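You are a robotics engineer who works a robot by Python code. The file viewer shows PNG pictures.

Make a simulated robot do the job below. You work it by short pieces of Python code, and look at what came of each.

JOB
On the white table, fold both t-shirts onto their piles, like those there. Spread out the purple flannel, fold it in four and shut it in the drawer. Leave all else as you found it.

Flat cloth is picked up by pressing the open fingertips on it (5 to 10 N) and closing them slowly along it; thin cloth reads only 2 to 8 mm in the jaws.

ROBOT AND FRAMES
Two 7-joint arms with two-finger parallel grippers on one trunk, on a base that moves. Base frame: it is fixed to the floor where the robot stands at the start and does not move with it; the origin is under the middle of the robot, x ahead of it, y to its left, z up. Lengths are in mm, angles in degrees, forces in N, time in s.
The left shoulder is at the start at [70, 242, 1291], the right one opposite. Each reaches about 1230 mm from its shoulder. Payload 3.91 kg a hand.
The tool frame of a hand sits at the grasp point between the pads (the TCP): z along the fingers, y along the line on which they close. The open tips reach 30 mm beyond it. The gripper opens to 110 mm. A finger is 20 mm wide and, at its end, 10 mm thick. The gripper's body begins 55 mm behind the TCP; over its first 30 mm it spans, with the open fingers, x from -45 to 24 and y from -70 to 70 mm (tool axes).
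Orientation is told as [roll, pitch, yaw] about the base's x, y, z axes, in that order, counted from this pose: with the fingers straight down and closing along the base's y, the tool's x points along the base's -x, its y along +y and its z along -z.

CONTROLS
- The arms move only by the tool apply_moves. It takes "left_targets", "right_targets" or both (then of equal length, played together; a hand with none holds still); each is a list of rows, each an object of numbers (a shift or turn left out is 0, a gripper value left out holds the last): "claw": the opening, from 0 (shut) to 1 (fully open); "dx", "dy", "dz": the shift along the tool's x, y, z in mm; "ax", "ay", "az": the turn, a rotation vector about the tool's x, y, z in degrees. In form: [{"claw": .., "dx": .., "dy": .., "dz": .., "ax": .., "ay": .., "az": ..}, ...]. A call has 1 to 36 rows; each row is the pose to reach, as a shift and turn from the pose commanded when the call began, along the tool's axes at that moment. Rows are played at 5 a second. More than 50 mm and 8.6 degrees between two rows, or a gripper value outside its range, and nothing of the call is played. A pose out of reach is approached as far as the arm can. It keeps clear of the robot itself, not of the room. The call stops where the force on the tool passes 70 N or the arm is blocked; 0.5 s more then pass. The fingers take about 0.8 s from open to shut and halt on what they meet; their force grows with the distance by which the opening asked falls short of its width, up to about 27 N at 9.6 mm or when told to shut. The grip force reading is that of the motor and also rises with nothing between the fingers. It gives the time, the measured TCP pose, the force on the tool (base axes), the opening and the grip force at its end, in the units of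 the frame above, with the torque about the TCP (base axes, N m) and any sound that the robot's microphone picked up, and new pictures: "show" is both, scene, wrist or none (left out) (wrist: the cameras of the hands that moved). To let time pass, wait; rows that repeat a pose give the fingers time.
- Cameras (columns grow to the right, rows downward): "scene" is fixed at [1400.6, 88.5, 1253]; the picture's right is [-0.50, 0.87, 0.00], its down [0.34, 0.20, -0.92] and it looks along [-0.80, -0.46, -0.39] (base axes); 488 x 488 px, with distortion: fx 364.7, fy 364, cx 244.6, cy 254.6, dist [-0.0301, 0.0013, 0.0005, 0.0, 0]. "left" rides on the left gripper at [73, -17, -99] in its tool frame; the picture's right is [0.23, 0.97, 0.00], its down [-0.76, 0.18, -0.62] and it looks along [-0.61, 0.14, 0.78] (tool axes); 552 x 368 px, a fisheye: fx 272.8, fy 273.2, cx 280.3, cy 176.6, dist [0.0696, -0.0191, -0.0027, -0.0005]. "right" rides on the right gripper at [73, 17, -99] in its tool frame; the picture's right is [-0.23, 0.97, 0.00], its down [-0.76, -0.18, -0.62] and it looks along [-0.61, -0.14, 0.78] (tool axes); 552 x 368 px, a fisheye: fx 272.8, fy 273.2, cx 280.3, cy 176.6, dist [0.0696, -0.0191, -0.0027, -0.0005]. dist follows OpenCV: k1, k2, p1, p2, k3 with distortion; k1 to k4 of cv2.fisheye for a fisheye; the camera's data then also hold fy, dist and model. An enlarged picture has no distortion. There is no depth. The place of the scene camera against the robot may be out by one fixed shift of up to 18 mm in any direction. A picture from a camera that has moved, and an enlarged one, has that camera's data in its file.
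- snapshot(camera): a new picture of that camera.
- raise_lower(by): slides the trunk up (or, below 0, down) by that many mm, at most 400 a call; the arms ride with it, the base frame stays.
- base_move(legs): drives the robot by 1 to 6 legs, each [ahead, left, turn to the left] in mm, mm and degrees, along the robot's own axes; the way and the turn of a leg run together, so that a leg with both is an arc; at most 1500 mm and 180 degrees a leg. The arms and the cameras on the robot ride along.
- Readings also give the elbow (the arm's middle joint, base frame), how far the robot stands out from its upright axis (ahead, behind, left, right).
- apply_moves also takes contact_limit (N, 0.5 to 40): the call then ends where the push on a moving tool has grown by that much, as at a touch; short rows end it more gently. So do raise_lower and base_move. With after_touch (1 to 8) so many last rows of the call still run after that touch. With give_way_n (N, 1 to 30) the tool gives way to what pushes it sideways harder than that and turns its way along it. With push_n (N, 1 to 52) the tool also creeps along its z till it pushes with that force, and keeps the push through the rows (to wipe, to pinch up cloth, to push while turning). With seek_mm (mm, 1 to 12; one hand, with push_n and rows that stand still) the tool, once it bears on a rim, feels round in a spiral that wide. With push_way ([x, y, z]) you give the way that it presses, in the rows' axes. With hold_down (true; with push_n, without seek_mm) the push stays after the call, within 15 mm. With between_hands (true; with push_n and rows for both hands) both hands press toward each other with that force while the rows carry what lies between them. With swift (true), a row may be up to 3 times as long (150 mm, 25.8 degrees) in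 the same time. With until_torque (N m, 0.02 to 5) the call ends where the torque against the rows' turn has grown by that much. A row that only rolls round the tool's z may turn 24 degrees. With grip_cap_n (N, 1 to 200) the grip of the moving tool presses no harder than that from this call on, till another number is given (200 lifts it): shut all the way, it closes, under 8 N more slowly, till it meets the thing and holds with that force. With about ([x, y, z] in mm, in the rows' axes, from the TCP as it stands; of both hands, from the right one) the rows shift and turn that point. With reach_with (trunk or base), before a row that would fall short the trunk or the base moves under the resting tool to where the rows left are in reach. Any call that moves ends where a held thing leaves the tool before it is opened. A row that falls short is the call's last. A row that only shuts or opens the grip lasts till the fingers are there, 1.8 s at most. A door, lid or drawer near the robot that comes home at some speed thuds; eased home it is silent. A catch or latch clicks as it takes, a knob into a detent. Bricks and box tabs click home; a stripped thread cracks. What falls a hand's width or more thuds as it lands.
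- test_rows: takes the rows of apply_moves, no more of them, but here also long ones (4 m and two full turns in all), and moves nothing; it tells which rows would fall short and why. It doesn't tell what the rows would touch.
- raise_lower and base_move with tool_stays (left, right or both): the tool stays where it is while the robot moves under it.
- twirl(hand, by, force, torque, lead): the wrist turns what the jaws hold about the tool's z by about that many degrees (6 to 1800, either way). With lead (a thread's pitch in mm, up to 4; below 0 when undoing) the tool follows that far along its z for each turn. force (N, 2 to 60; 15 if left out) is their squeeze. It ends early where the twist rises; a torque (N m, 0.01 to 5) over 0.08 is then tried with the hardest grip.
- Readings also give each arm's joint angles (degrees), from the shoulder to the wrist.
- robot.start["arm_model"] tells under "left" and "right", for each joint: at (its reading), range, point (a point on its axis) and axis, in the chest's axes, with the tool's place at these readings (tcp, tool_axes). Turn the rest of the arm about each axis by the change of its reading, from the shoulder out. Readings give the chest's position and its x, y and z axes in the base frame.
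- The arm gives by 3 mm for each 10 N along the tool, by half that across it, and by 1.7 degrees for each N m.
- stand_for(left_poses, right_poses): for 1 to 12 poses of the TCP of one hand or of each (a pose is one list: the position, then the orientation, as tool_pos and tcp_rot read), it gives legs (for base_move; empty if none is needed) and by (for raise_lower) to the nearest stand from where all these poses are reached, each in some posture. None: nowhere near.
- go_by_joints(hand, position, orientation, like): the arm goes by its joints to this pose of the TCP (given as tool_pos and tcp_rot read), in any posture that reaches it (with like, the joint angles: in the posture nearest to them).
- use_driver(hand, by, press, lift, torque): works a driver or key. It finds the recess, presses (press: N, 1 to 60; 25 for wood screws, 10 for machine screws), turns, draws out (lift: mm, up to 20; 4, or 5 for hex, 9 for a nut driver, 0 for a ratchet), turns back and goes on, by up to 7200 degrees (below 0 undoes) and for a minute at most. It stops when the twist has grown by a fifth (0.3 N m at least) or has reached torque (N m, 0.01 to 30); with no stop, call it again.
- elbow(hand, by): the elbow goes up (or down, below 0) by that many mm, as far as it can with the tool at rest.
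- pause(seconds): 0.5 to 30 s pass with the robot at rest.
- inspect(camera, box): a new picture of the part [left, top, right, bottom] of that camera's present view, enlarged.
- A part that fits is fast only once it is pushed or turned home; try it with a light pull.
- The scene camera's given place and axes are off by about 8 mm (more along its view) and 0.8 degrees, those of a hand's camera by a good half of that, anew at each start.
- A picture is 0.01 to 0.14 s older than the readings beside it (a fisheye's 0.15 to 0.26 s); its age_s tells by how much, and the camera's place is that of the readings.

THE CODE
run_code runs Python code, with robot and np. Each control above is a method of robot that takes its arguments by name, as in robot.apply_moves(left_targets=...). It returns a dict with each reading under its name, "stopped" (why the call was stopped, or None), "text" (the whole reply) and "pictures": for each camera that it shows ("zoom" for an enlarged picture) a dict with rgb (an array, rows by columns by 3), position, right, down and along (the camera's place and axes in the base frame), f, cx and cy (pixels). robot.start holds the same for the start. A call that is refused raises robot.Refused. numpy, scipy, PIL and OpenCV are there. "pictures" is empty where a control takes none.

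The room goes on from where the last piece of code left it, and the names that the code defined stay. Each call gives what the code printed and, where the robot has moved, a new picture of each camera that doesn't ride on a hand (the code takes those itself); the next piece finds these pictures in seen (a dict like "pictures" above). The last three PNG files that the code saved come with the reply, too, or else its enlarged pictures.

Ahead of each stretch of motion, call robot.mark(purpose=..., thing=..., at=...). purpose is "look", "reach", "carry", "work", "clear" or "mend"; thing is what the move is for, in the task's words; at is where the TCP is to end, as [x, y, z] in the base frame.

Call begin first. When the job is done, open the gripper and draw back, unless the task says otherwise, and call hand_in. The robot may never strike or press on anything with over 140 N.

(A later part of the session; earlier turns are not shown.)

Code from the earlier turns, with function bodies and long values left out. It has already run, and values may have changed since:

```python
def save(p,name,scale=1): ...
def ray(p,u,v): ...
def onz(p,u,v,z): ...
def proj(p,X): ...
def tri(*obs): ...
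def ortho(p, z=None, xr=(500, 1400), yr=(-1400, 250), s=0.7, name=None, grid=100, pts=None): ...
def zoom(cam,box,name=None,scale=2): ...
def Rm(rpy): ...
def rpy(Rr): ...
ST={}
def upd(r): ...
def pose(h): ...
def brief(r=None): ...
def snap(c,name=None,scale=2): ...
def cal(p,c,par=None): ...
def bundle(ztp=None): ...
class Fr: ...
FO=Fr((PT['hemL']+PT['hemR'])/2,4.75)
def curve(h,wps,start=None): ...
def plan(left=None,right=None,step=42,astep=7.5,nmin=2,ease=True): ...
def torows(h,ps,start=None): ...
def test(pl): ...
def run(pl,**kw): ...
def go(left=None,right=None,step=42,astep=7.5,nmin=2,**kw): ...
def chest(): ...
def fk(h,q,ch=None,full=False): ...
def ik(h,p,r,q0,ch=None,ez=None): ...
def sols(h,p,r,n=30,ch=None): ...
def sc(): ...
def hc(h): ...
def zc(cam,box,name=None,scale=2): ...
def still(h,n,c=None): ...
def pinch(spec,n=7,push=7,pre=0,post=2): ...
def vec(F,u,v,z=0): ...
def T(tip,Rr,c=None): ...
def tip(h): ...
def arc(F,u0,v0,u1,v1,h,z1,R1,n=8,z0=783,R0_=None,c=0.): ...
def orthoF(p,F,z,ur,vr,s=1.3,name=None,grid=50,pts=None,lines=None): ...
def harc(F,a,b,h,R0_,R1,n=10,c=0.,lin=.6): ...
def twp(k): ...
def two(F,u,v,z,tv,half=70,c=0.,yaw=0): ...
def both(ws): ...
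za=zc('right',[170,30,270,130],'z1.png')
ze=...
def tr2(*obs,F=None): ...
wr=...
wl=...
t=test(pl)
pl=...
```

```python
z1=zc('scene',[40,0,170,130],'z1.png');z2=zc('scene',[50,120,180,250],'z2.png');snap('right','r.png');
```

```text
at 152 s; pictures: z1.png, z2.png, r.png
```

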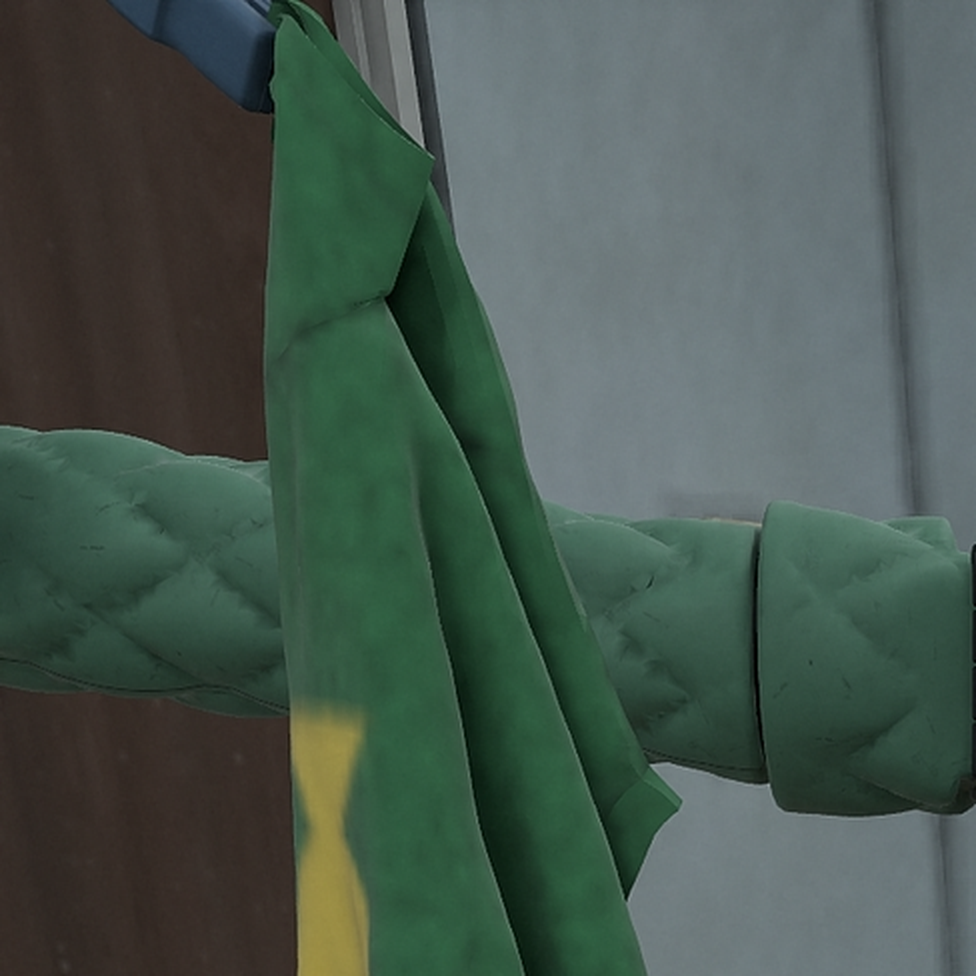

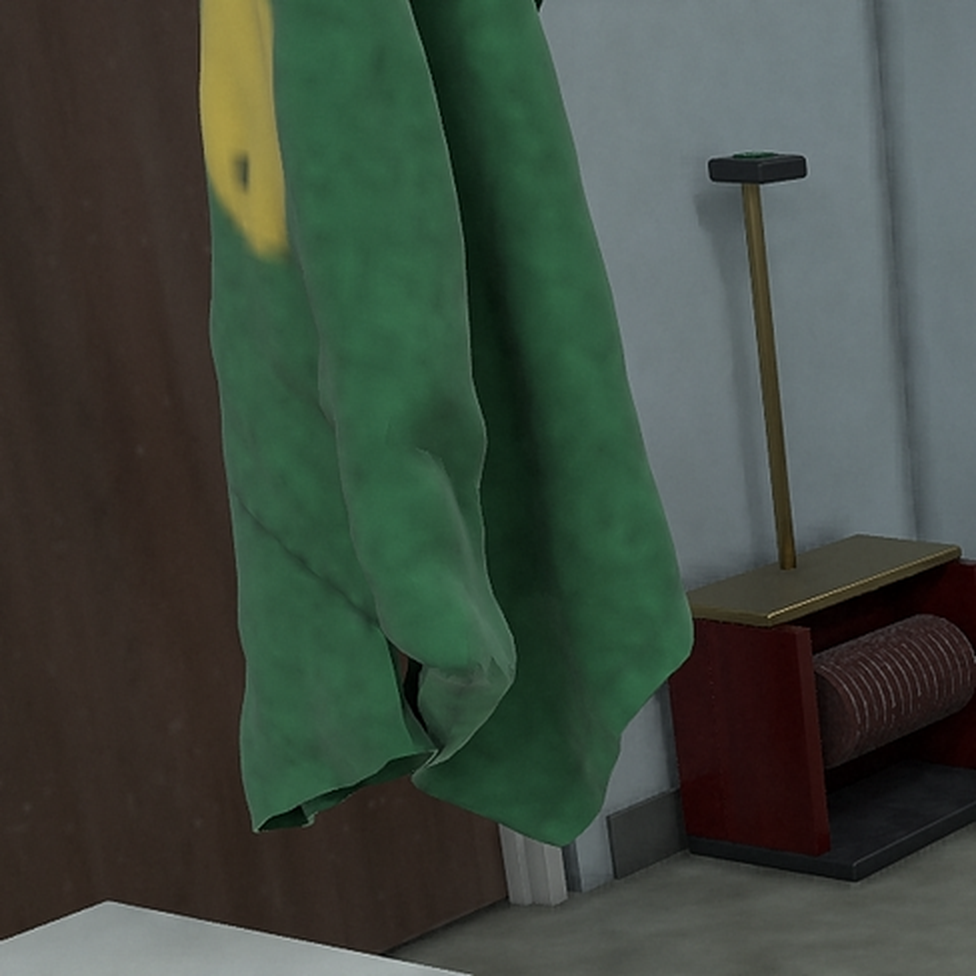

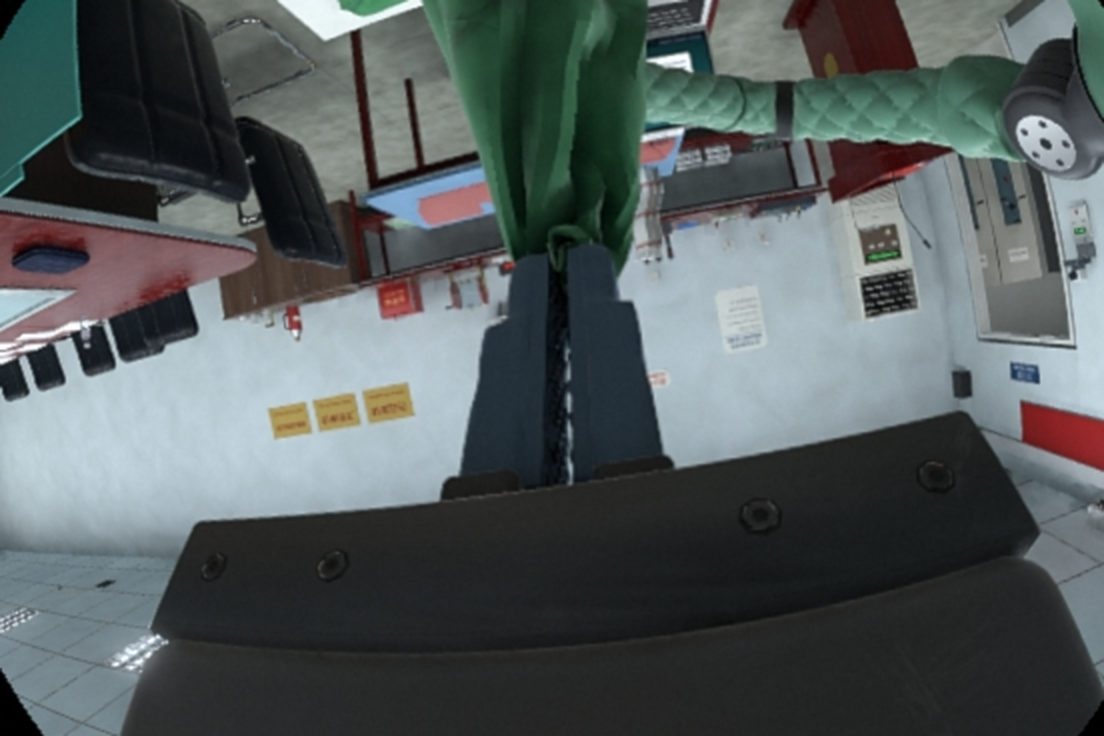

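```python
robot.mark(purpose='reach',thing='green t-shirt',at=list(FO.w(250,70,905)))
pl=plan(left=[T(FO.w(255,50,900),FO.R(90,tu=-82),.5)]);t=test(pl)
if 'every row' in t['text']:
    run(pl);brief()
    L8=cal(snap('left','l.png'),'left');zl=zc('left',[170,0,390,170],'z1.png');z2=zc('scene',[50,120,180,250],'z2.png')
```

```text
6 rows: every row is in reach
t 154.0 stopped None base [185.3, -538.8, 3.4] chest z 1285.1
  left [867.6, -394.9, 904.4] [0.0, 82.2, 94.5] F [-0.1, -0.5, -0.9] gap 54.9 grip 0.0 
     q [30.7, 44.9, -48.9, 102.2, -49.6, 47.6, -82.2] elbow [440.0, 81.0, 950.0]
  right [830.6, -629.2, 1432.6] [0.8, -54.7, 94.2] F [-1.4, -1.1, -0.2] gap 3.1 grip 20.1 
     q [98.2, 56.1, -69.7, 114.2, 132.6, -64.1, -29.9] elbow [618.0, -1186.0, 1344.0]
at 154 s; pictures: scene, l.png, z1.png, z2.png
```

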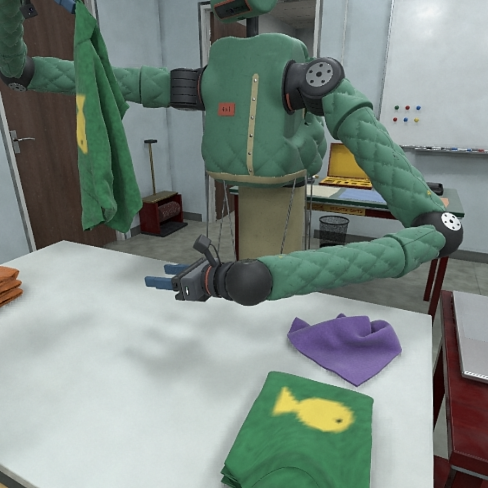

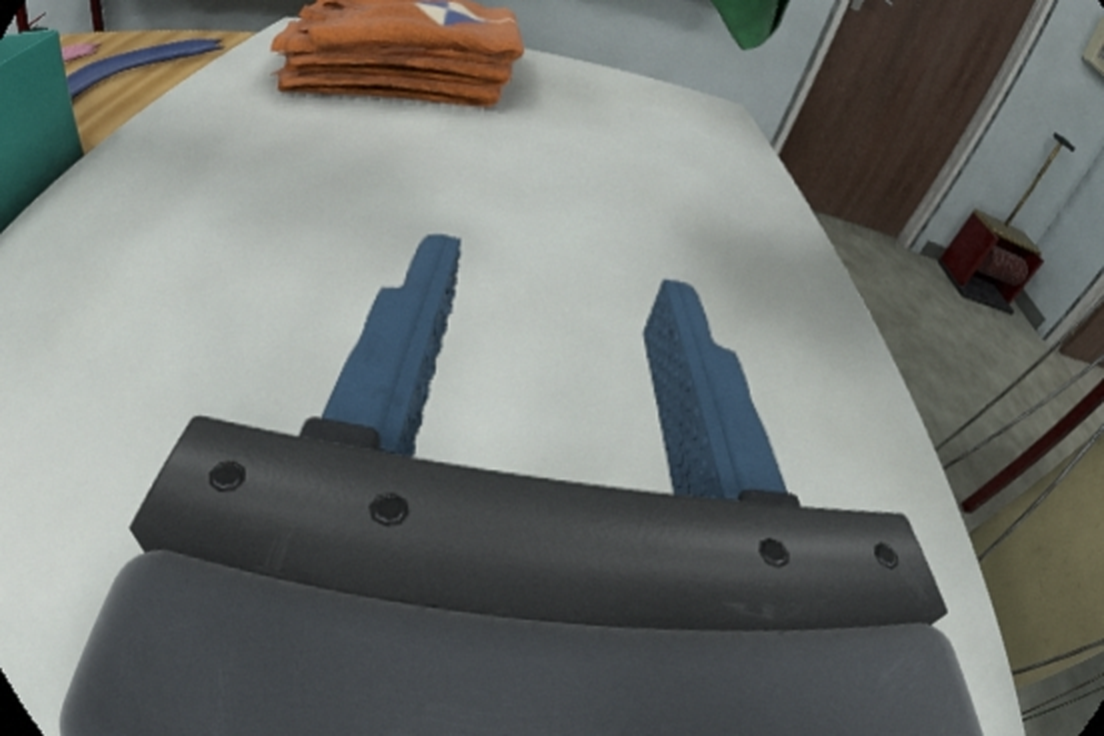

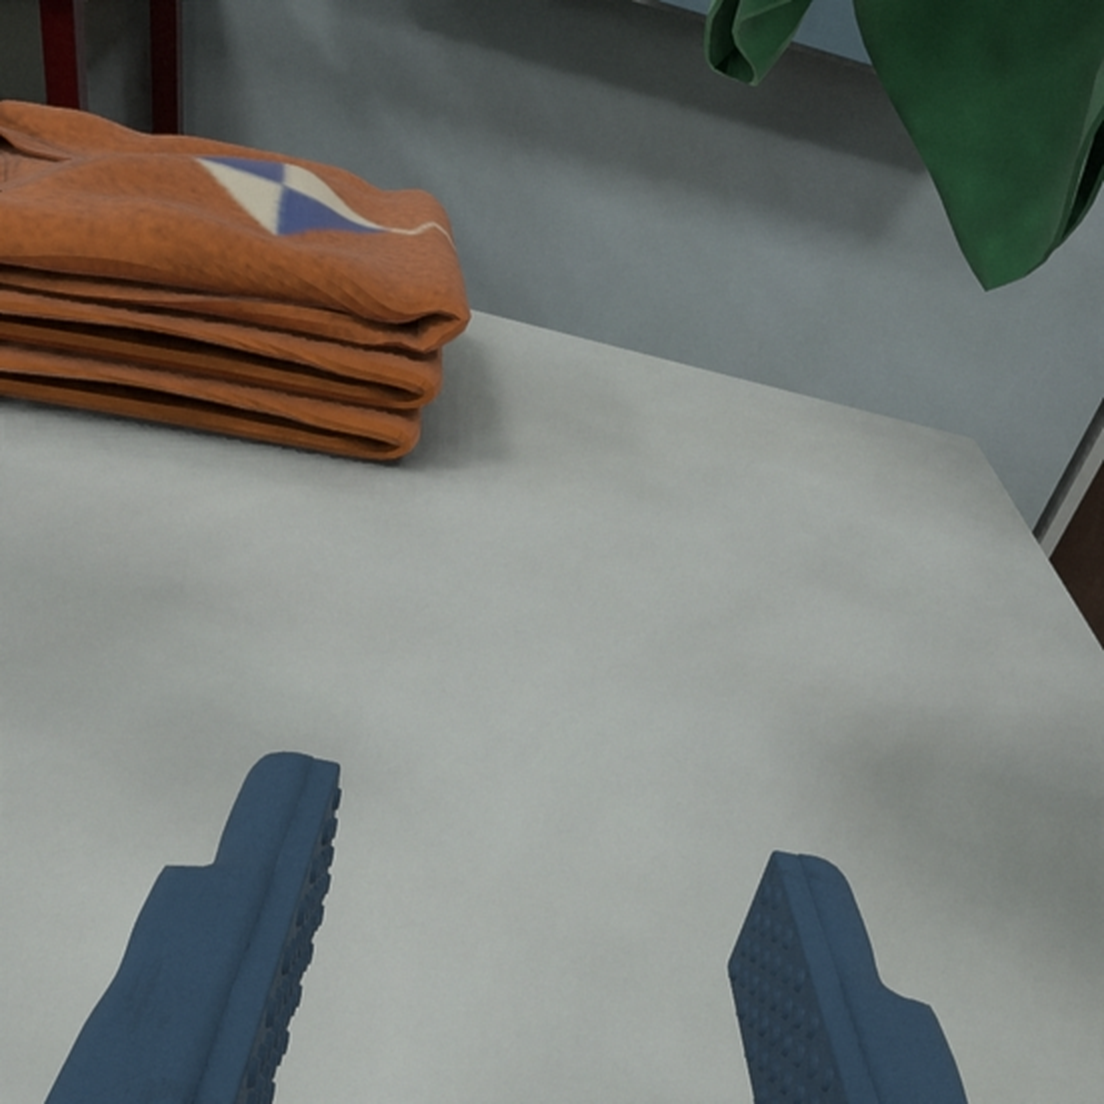

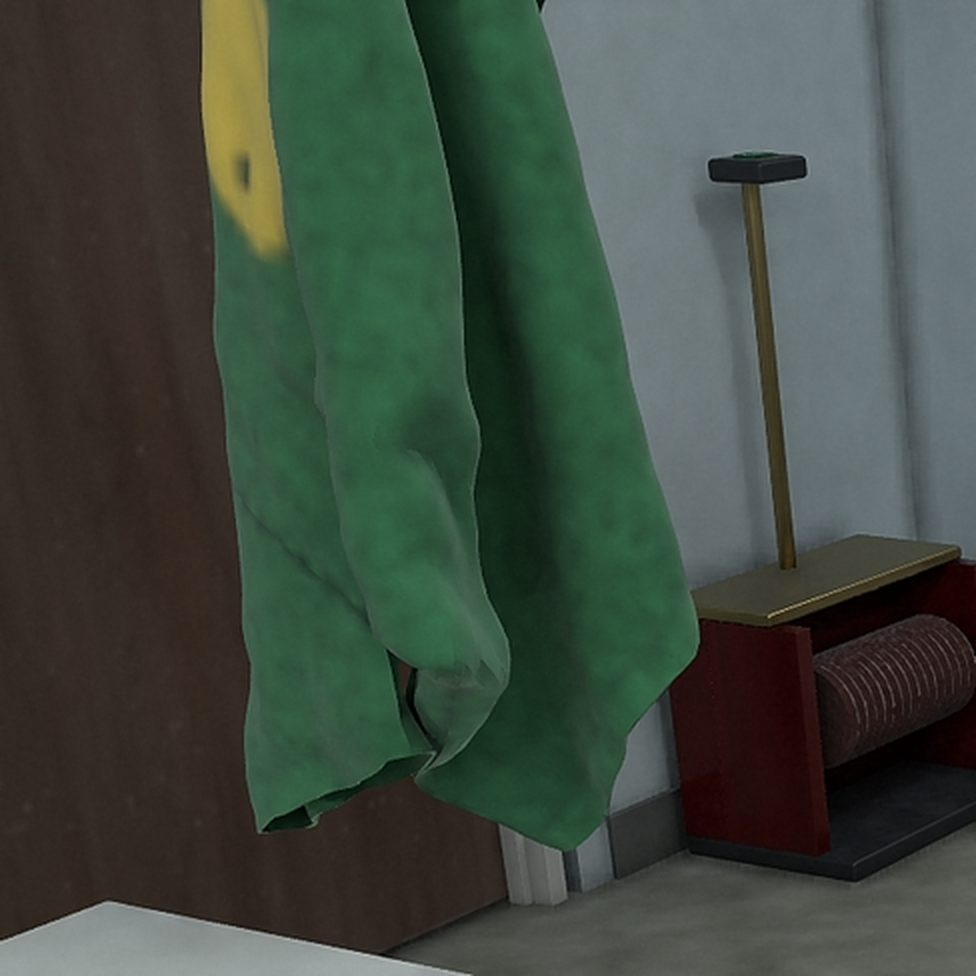

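```python
hcn=tr2((zl,988,290),(z2,567,850)); s1=tr2((zl,752,85),(z2,258,832)); s2=tr2((zl,752,85),(z2,310,826)); s3=tr2((zl,712,66),(z2,258,832))
zl2=zc('left',[280,0,400,40],'z1.png')
```

```text
world [ 804.7 -580.4  945.7] frame [ 178. -101.] z 945.7 err [1.8, 1.8]
world [ 858.6 -661.8  956.1] frame [ 225. -186.] z 956.1 err [0.4, 0.4]
world [ 859.1 -635.3  960.7] frame [ 227. -160.] z 960.7 err [2.4, 2.4]
world [ 868.8 -648.   960. ] frame [ 236. -173.] z 960.0 err [1.8, 1.8]
at 154 s; pictures: z1.png
```

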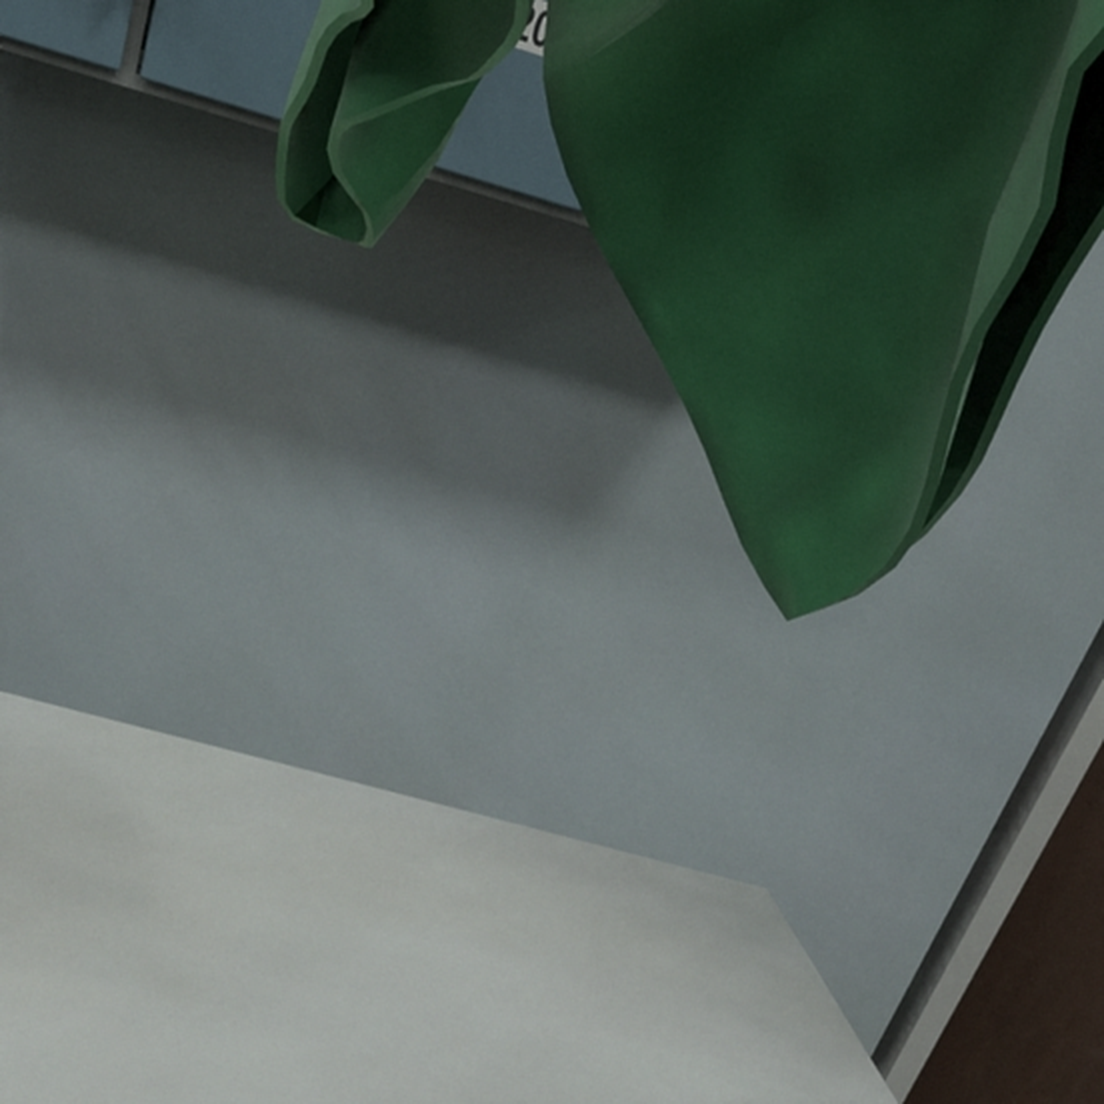

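```python
wr=[T(FO.w(200+10*k,-130-20*k,1420+25*k),FO.R(90-178*k,tu=55-10*np.sin(np.pi*k)),0) for k in (.25,.5,.75,1)]
wl=[T(FO.w(255-65*k,50+10*k,900+45*k),FO.R(90,tu=-82-20*k),.5) for k in (.25,.5,.75,1)]
pl=plan(left=wl,right=wr,astep=7.5);t=test(pl)
if 'every row' in t['text']:
    robot.mark(purpose='work',thing='green t-shirt',at=list(wr[-1][0]))
    run(pl);brief()
    L8=cal(snap('left','l.png'),'left');z=zc('scene',[0,0,260,260],'z1.png')
```

```text
24 rows: every row is in reach
t 159.4 stopped None base [185.3, -538.7, 3.4] chest z 1284.8
  left [800.7, -390.2, 938.9] [-179.8, 77.9, -84.7] F [0.3, -0.6, -1.4] gap 54.9 grip 0.1 
     q [15.8, 42.1, -35.9, 108.0, -34.5, 50.1, -95.1] elbow [357.0, 60.0, 892.0]
  right [843.2, -651.3, 1462.6] [2.9, 54.8, -81.8] F [-1.7, -1.4, -0.3] gap 3.1 grip 20.3 
     q [124.8, 57.7, -100.4, 110.9, 149.5, -58.2, 133.7] elbow [560.0, -1198.0, 1461.0]
at 160 s; pictures: scene, l.png, z1.png
```

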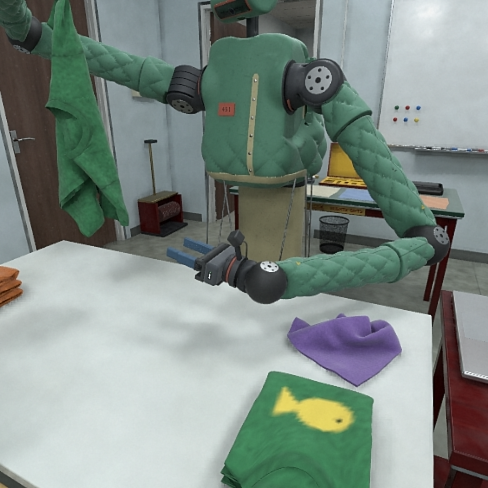

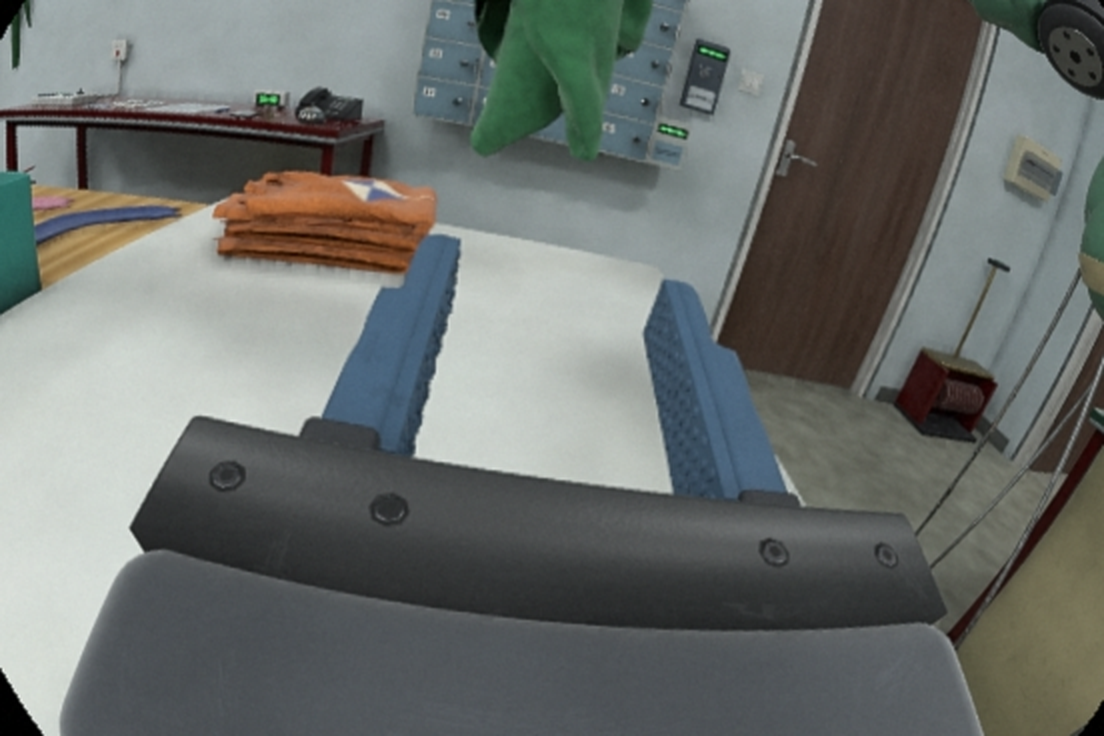

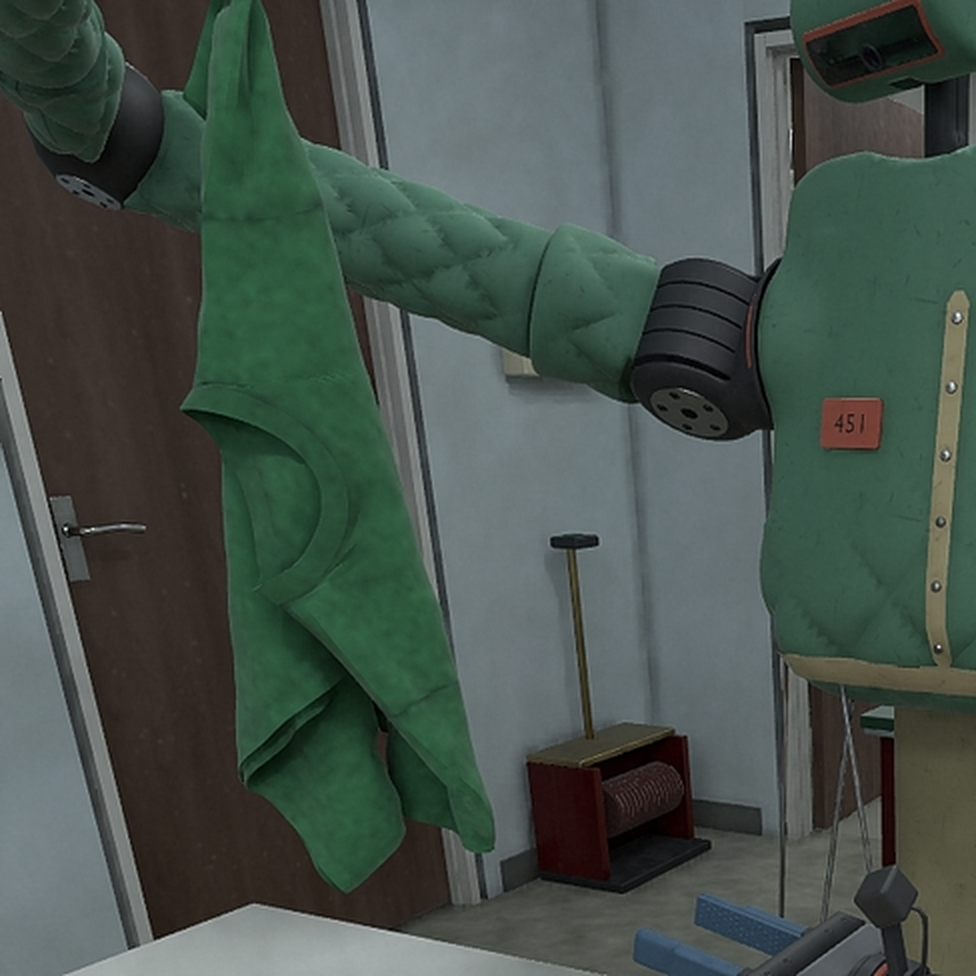

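```python
zl=zc('left',[220,0,340,100],'z1.png');z2=zc('scene',[70,170,150,250],'z2.png')
```

```text
at 163 s; pictures: z1.png, z2.png
```

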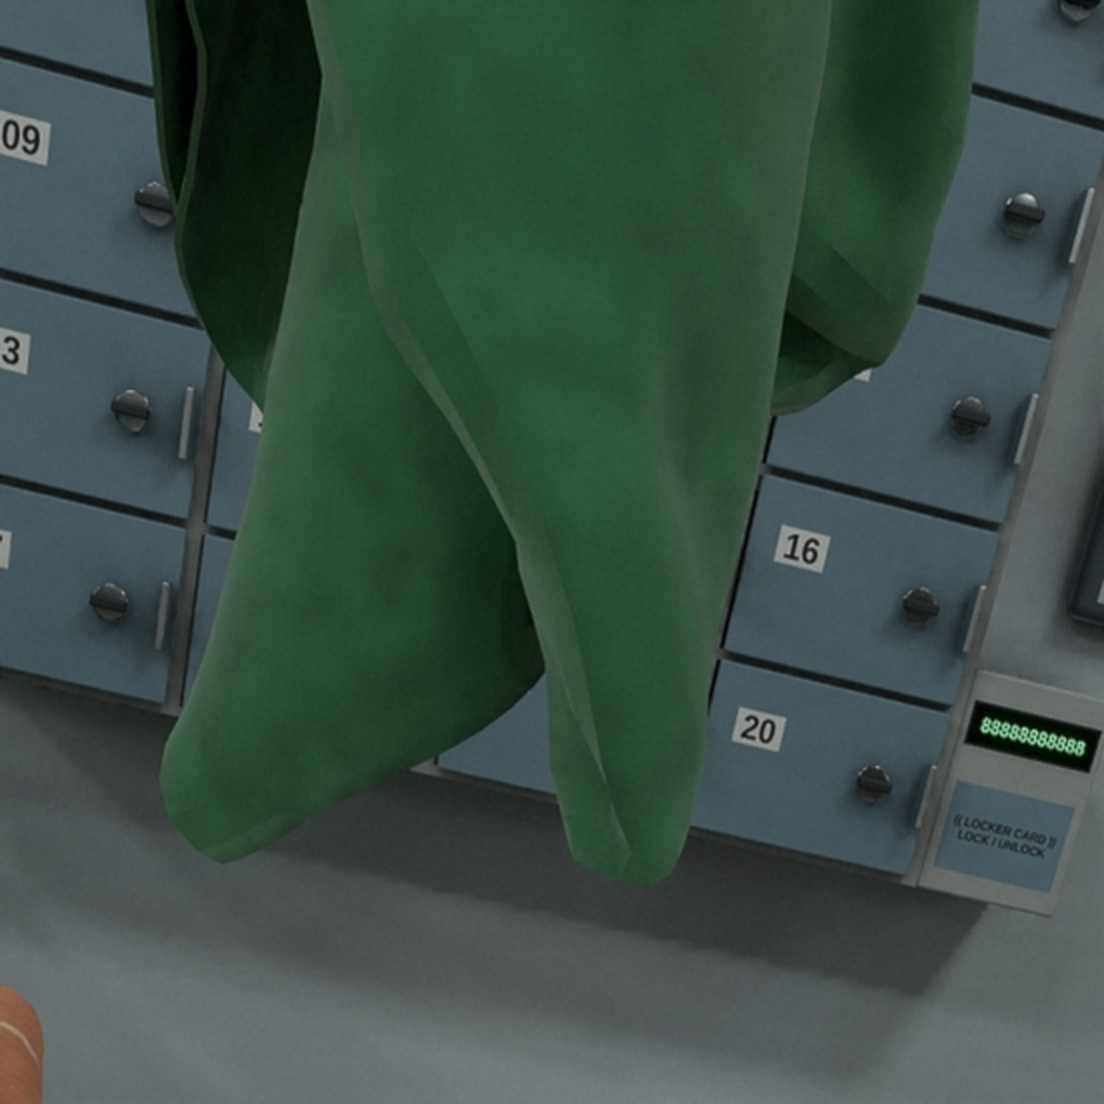

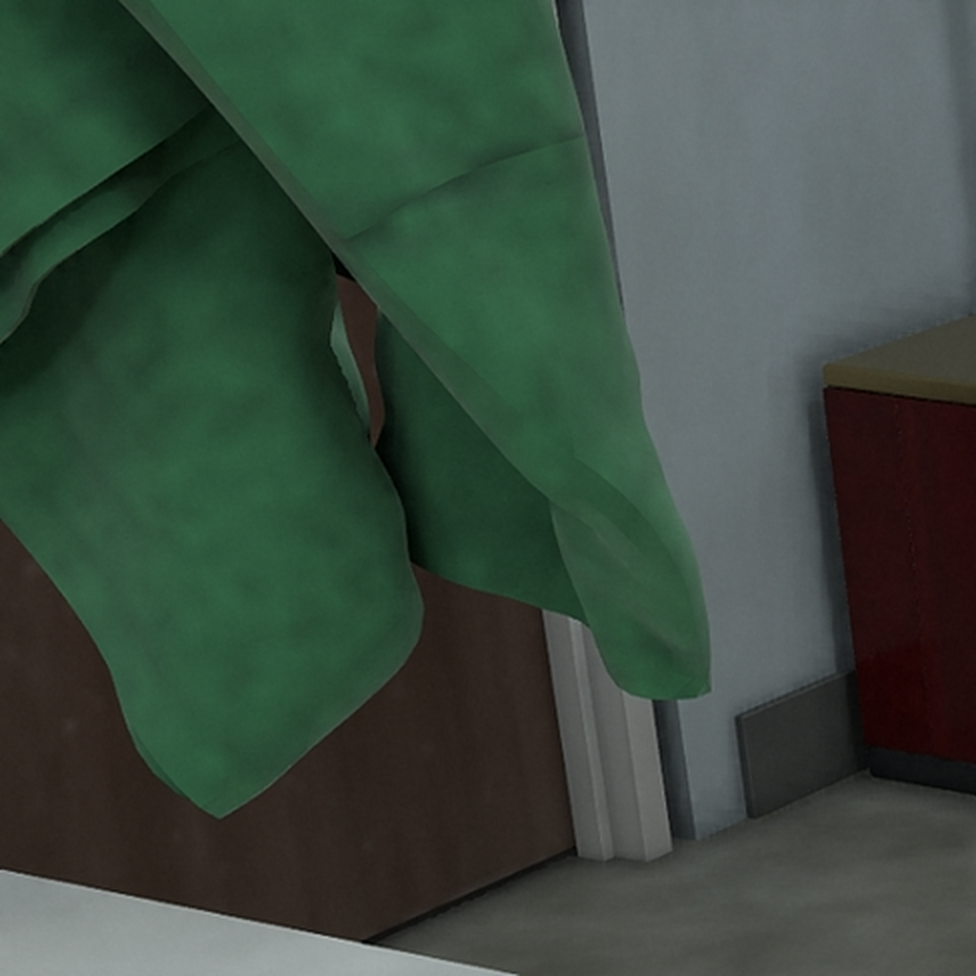

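```python
s1=tr2((zl,640,880),(z2,690,697)); s2=tr2((zl,520,545),(z2,550,497)); hcn=tr2((zl,225,862),(z2,220,818)); s3=tr2((zl,575,860),(z2,620,688))
u_,v_=FO.l(s1);z_=s1[2]
Rg=FO.R(90,tu=-118)
g=FO.w(u_+3,v_-10,z_+16)
pl=plan(left=[T(g-Rg[:,2]*70,Rg,.45),T(g,Rg,.45)],step=25);test(pl)
P_,R_=pl['left'][-1][:2];q,e=ik('left',P_,R_,ST['left_joint angles']);print(q.round(),e,fk('left',q,full=True)[2].round())
```

```text
world [ 801.8 -574.7  962.3] frame [175. -95.] z 962.3 err [0.9, 0.9]
world [ 823.4 -584.2 1002.1] frame [ 196. -106.] z 1002.1 err [6.7, 6.7]
world [ 865.4 -640.4  944.6] frame [ 233. -165.] z 944.6 err [1.4, 1.4]
world [ 810.2 -585.4  963.3] frame [ 183. -106.] z 963.3 err [2.5, 2.5]
8 rows: every row is in reach
[  17.   24.  -40.  105.  -32.   46. -102.] 0.007551601727622508 [[ 242. -379. 1284.]
 [ 236. -292. 1284.]
 [ 275. -224. 1141.]
 [ 397.  -87.  809.]
 [ 534. -177.  808.]
 [ 790. -391.  875.]
 [ 794. -439.  901.]]
at 163 s; pictures: scene
```

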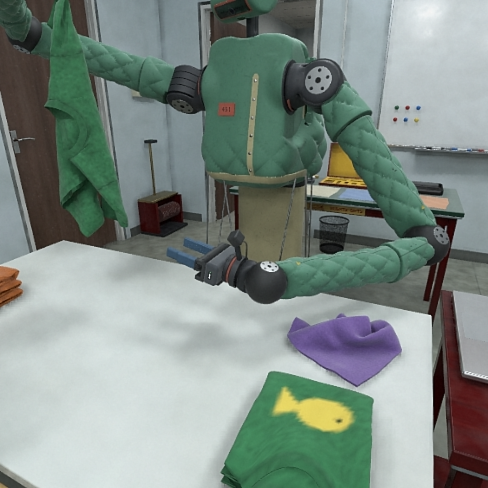

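```python
Rg=FO.R(90,tu=-100)
g=FO.w(178,-117,980)
robot.mark(purpose='reach',thing='green t-shirt',at=list(T(g,Rg)[0]))
pl=plan(left=[T(g-Rg[:,2]*70,Rg,.5),T(g,Rg,.5)],step=26);t=test(pl)
if 'every row' in t['text']:
    run(pl);brief()
    snap('left','l.png');z2=zc('scene',[70,170,190,290],'z2.png')
```

```text
7 rows: every row is in reach
t 164.3 stopped None base [185.2, -538.7, 3.4] chest z 1284.8
  left [803.4, -568.2, 974.0] [179.8, 80.2, -85.8] F [0.3, -0.4, -1.3] gap 54.9 grip 0.0 
     q [26.7, 32.5, -50.1, 110.9, -47.2, 34.3, -84.7] elbow [452.0, -14.0, 874.0]
  right [843.2, -651.6, 1462.1] [3.2, 54.8, -81.4] F [-1.8, -0.9, -0.6] gap 3.1 grip 19.9 
     q [123.8, 57.8, -99.2, 110.9, 148.9, -58.4, 134.0] elbow [562.0, -1198.0, 1457.0]
at 165 s; pictures: scene, l.png, z2.png
```

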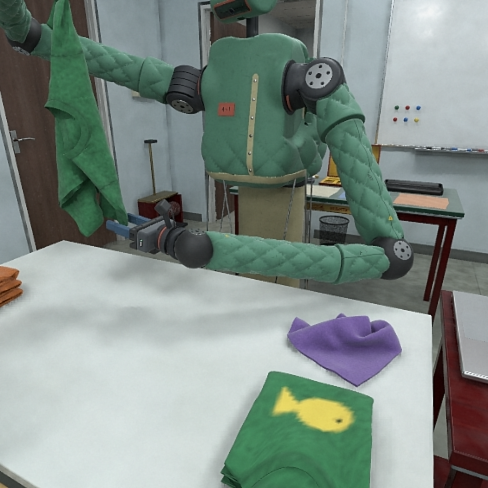

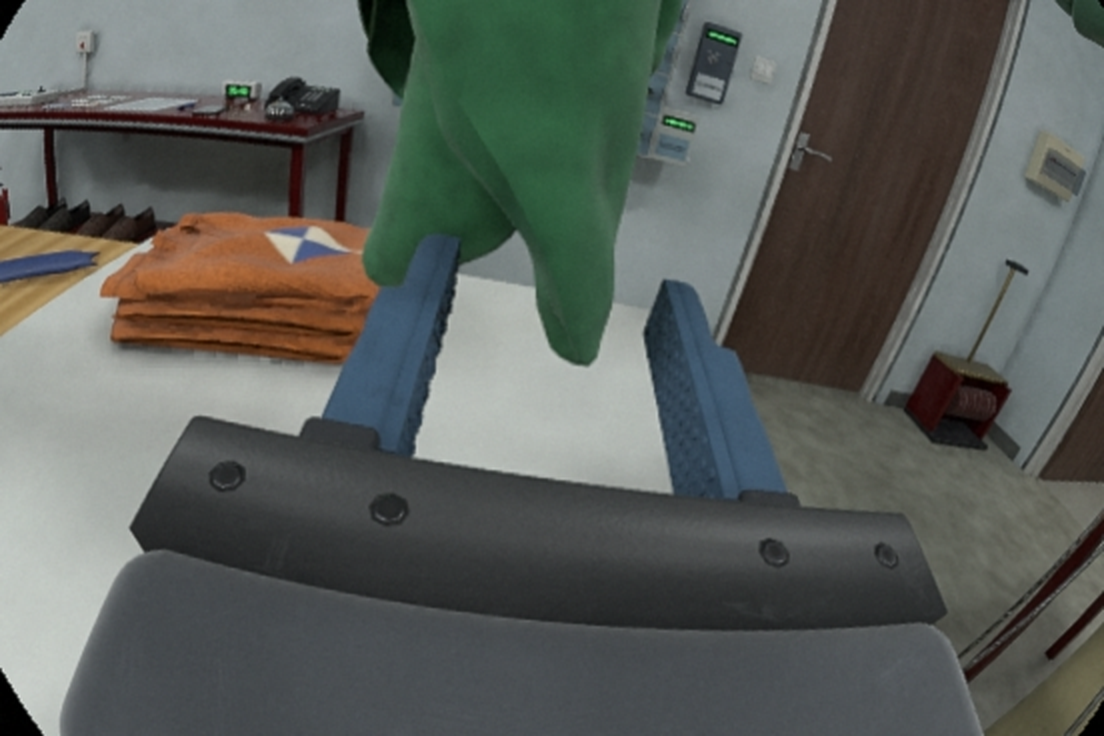

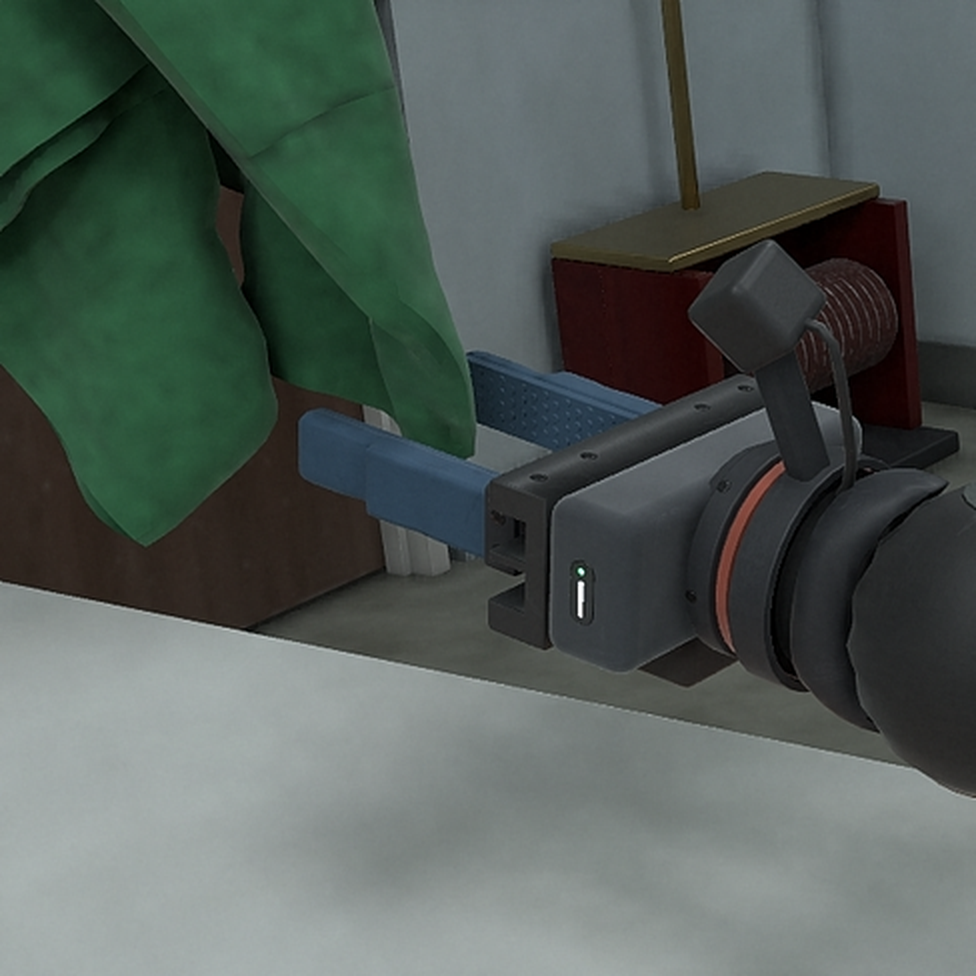

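```python
robot.mark(purpose='work',thing='green t-shirt',at=list(T(FO.w(175,-117,984),Rg)[0]))
w=T(FO.w(175,-117,984),Rg)
run({'left':[(w[0],Rg,c) for c in(.4,.27,.14,0,0,0,0)]});brief()
snap('left','l.png');z2=zc('scene',[70,170,190,290],'z2.png')
```

```text
t 166.7 stopped None base [185.3, -538.7, 3.4] chest z 1284.8
  left [800.8, -567.3, 978.8] [179.8, 80.0, -85.3] F [0.1, -0.4, -1.3] gap 2.8 grip 26.7 
     q [26.6, 32.8, -50.0, 111.7, -47.4, 33.5, -84.4] elbow [451.0, -11.0, 874.0]
  right [843.3, -651.7, 1462.1] [3.2, 54.8, -81.4] F [-1.7, -1.0, -0.6] gap 3.1 grip 20.4 
     q [123.8, 57.8, -99.2, 110.9, 148.9, -58.4, 134.0] elbow [562.0, -1198.0, 1457.0]
at 167 s; pictures: scene, l.png, z2.png
```

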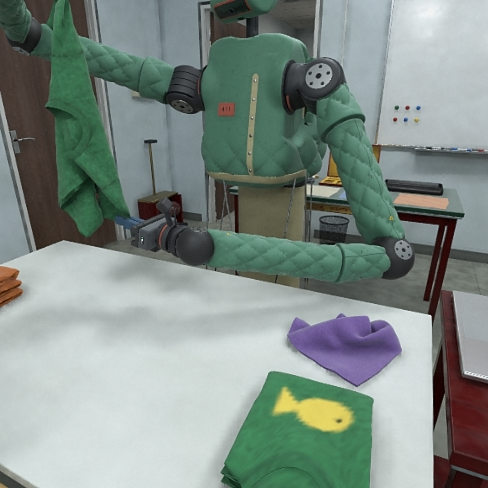

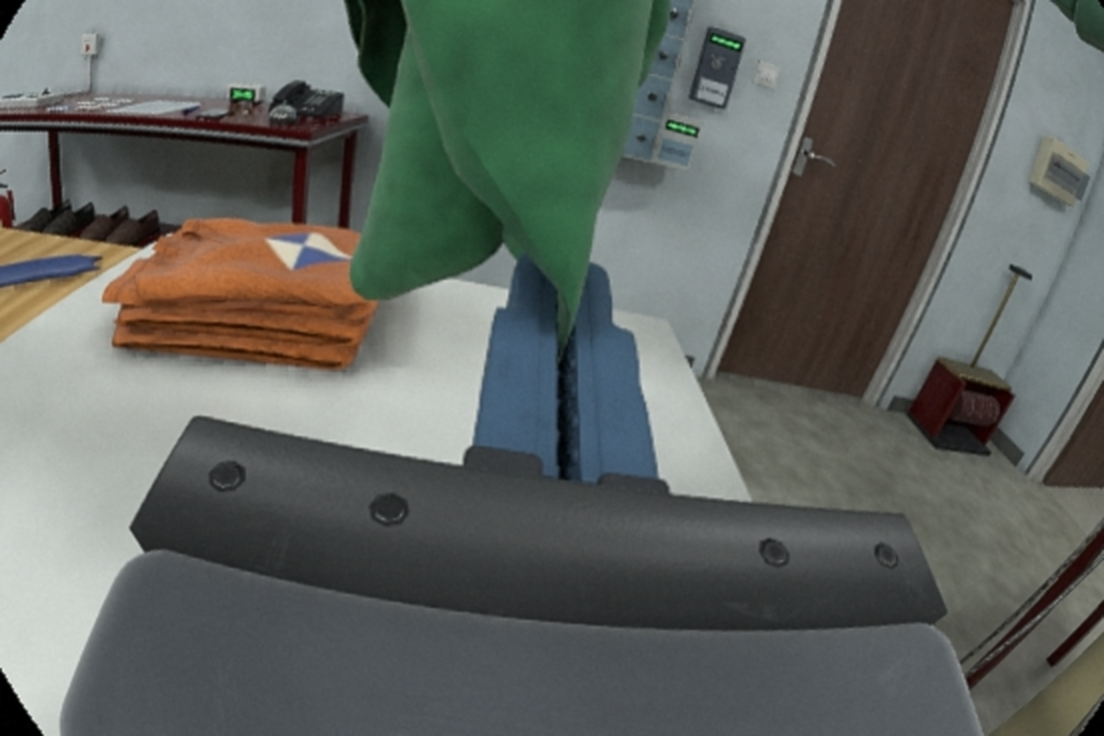

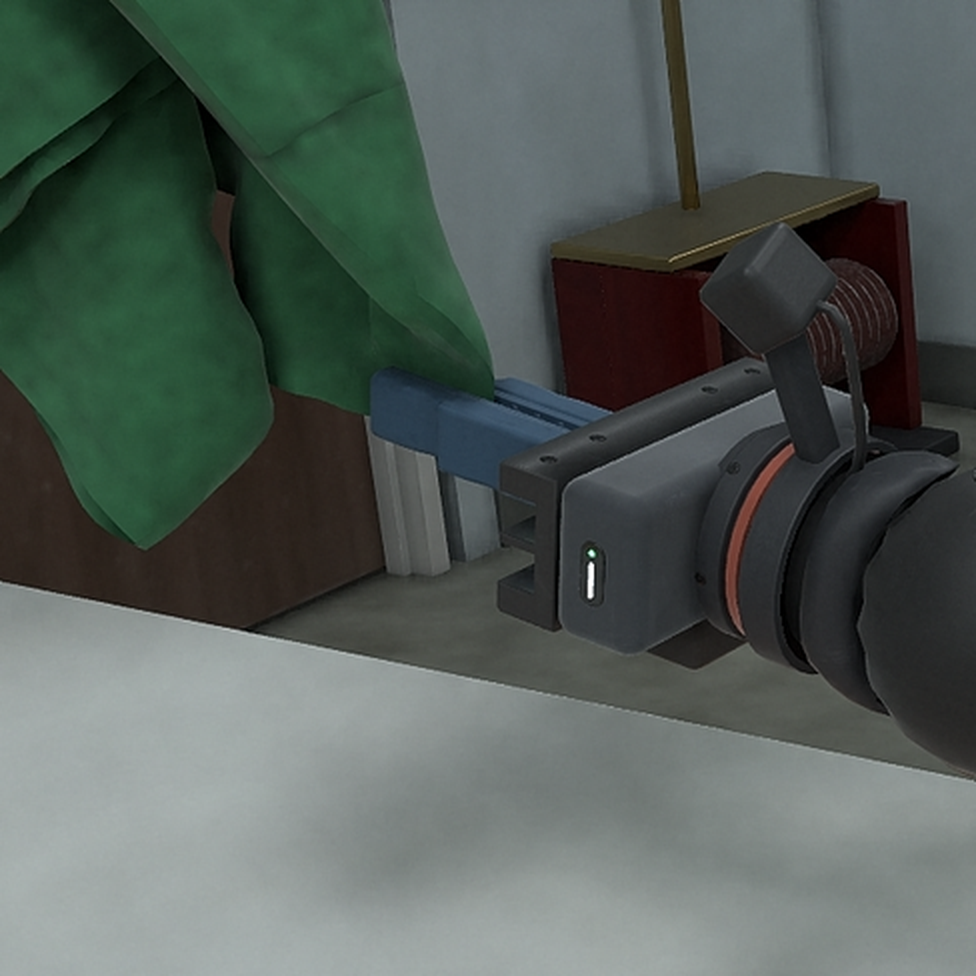

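```python
wl=[];wr=[]
for k in (.25,.5,.75,1):
    a=np.radians(84*(1-k)); hl=228; cu=192+110*k; cv=-127+127*k; cz=1215+45*k
    wl.append(T(FO.w(cu-17*(1-k),cv+hl*np.cos(a),cz-hl*np.sin(a)),FO.R(90,tu=-100+62*k),0))
    wr.append(T(FO.w(cu+17*(1-k),cv-hl*np.cos(a),cz+hl*np.sin(a)),FO.R(-88-2*k,tu=55-17*k),0))
pl=plan(left=wl,right=wr,step=38);t=test(pl)
if 'every row' in t['text']:
    robot.mark(purpose='work',thing='green t-shirt',at=list(wl[-1][0]))
    run(pl);brief()
    z=zc('scene',[0,50,330,380],'z1.png');snap('left','l.png');snap('right','r.png')
```

```text
13 rows: every row is in reach
t 169.9 stopped None base [185.2, -538.7, 3.4] chest z 1285.3
  left [900.1, -222.8, 1283.5] [-0.1, 38.1, 94.8] F [-0.1, -1.4, -0.7] gap 2.8 grip 27.1 
     q [78.5, 58.7, -58.1, 105.3, -64.8, 83.7, -40.1] elbow [513.9, 170.0, 1242.0]
  right [940.5, -713.7, 1283.7] [0.2, 38.3, -85.3] F [-1.1, 0.8, -0.1] gap 3.1 grip 20.0 
     q [117.3, 56.2, -109.2, 104.6, 134.3, -63.8, 127.9] elbow [592.0, -1188.0, 1425.0]
at 171 s; pictures: scene, z1.png, l.png, r.png
```

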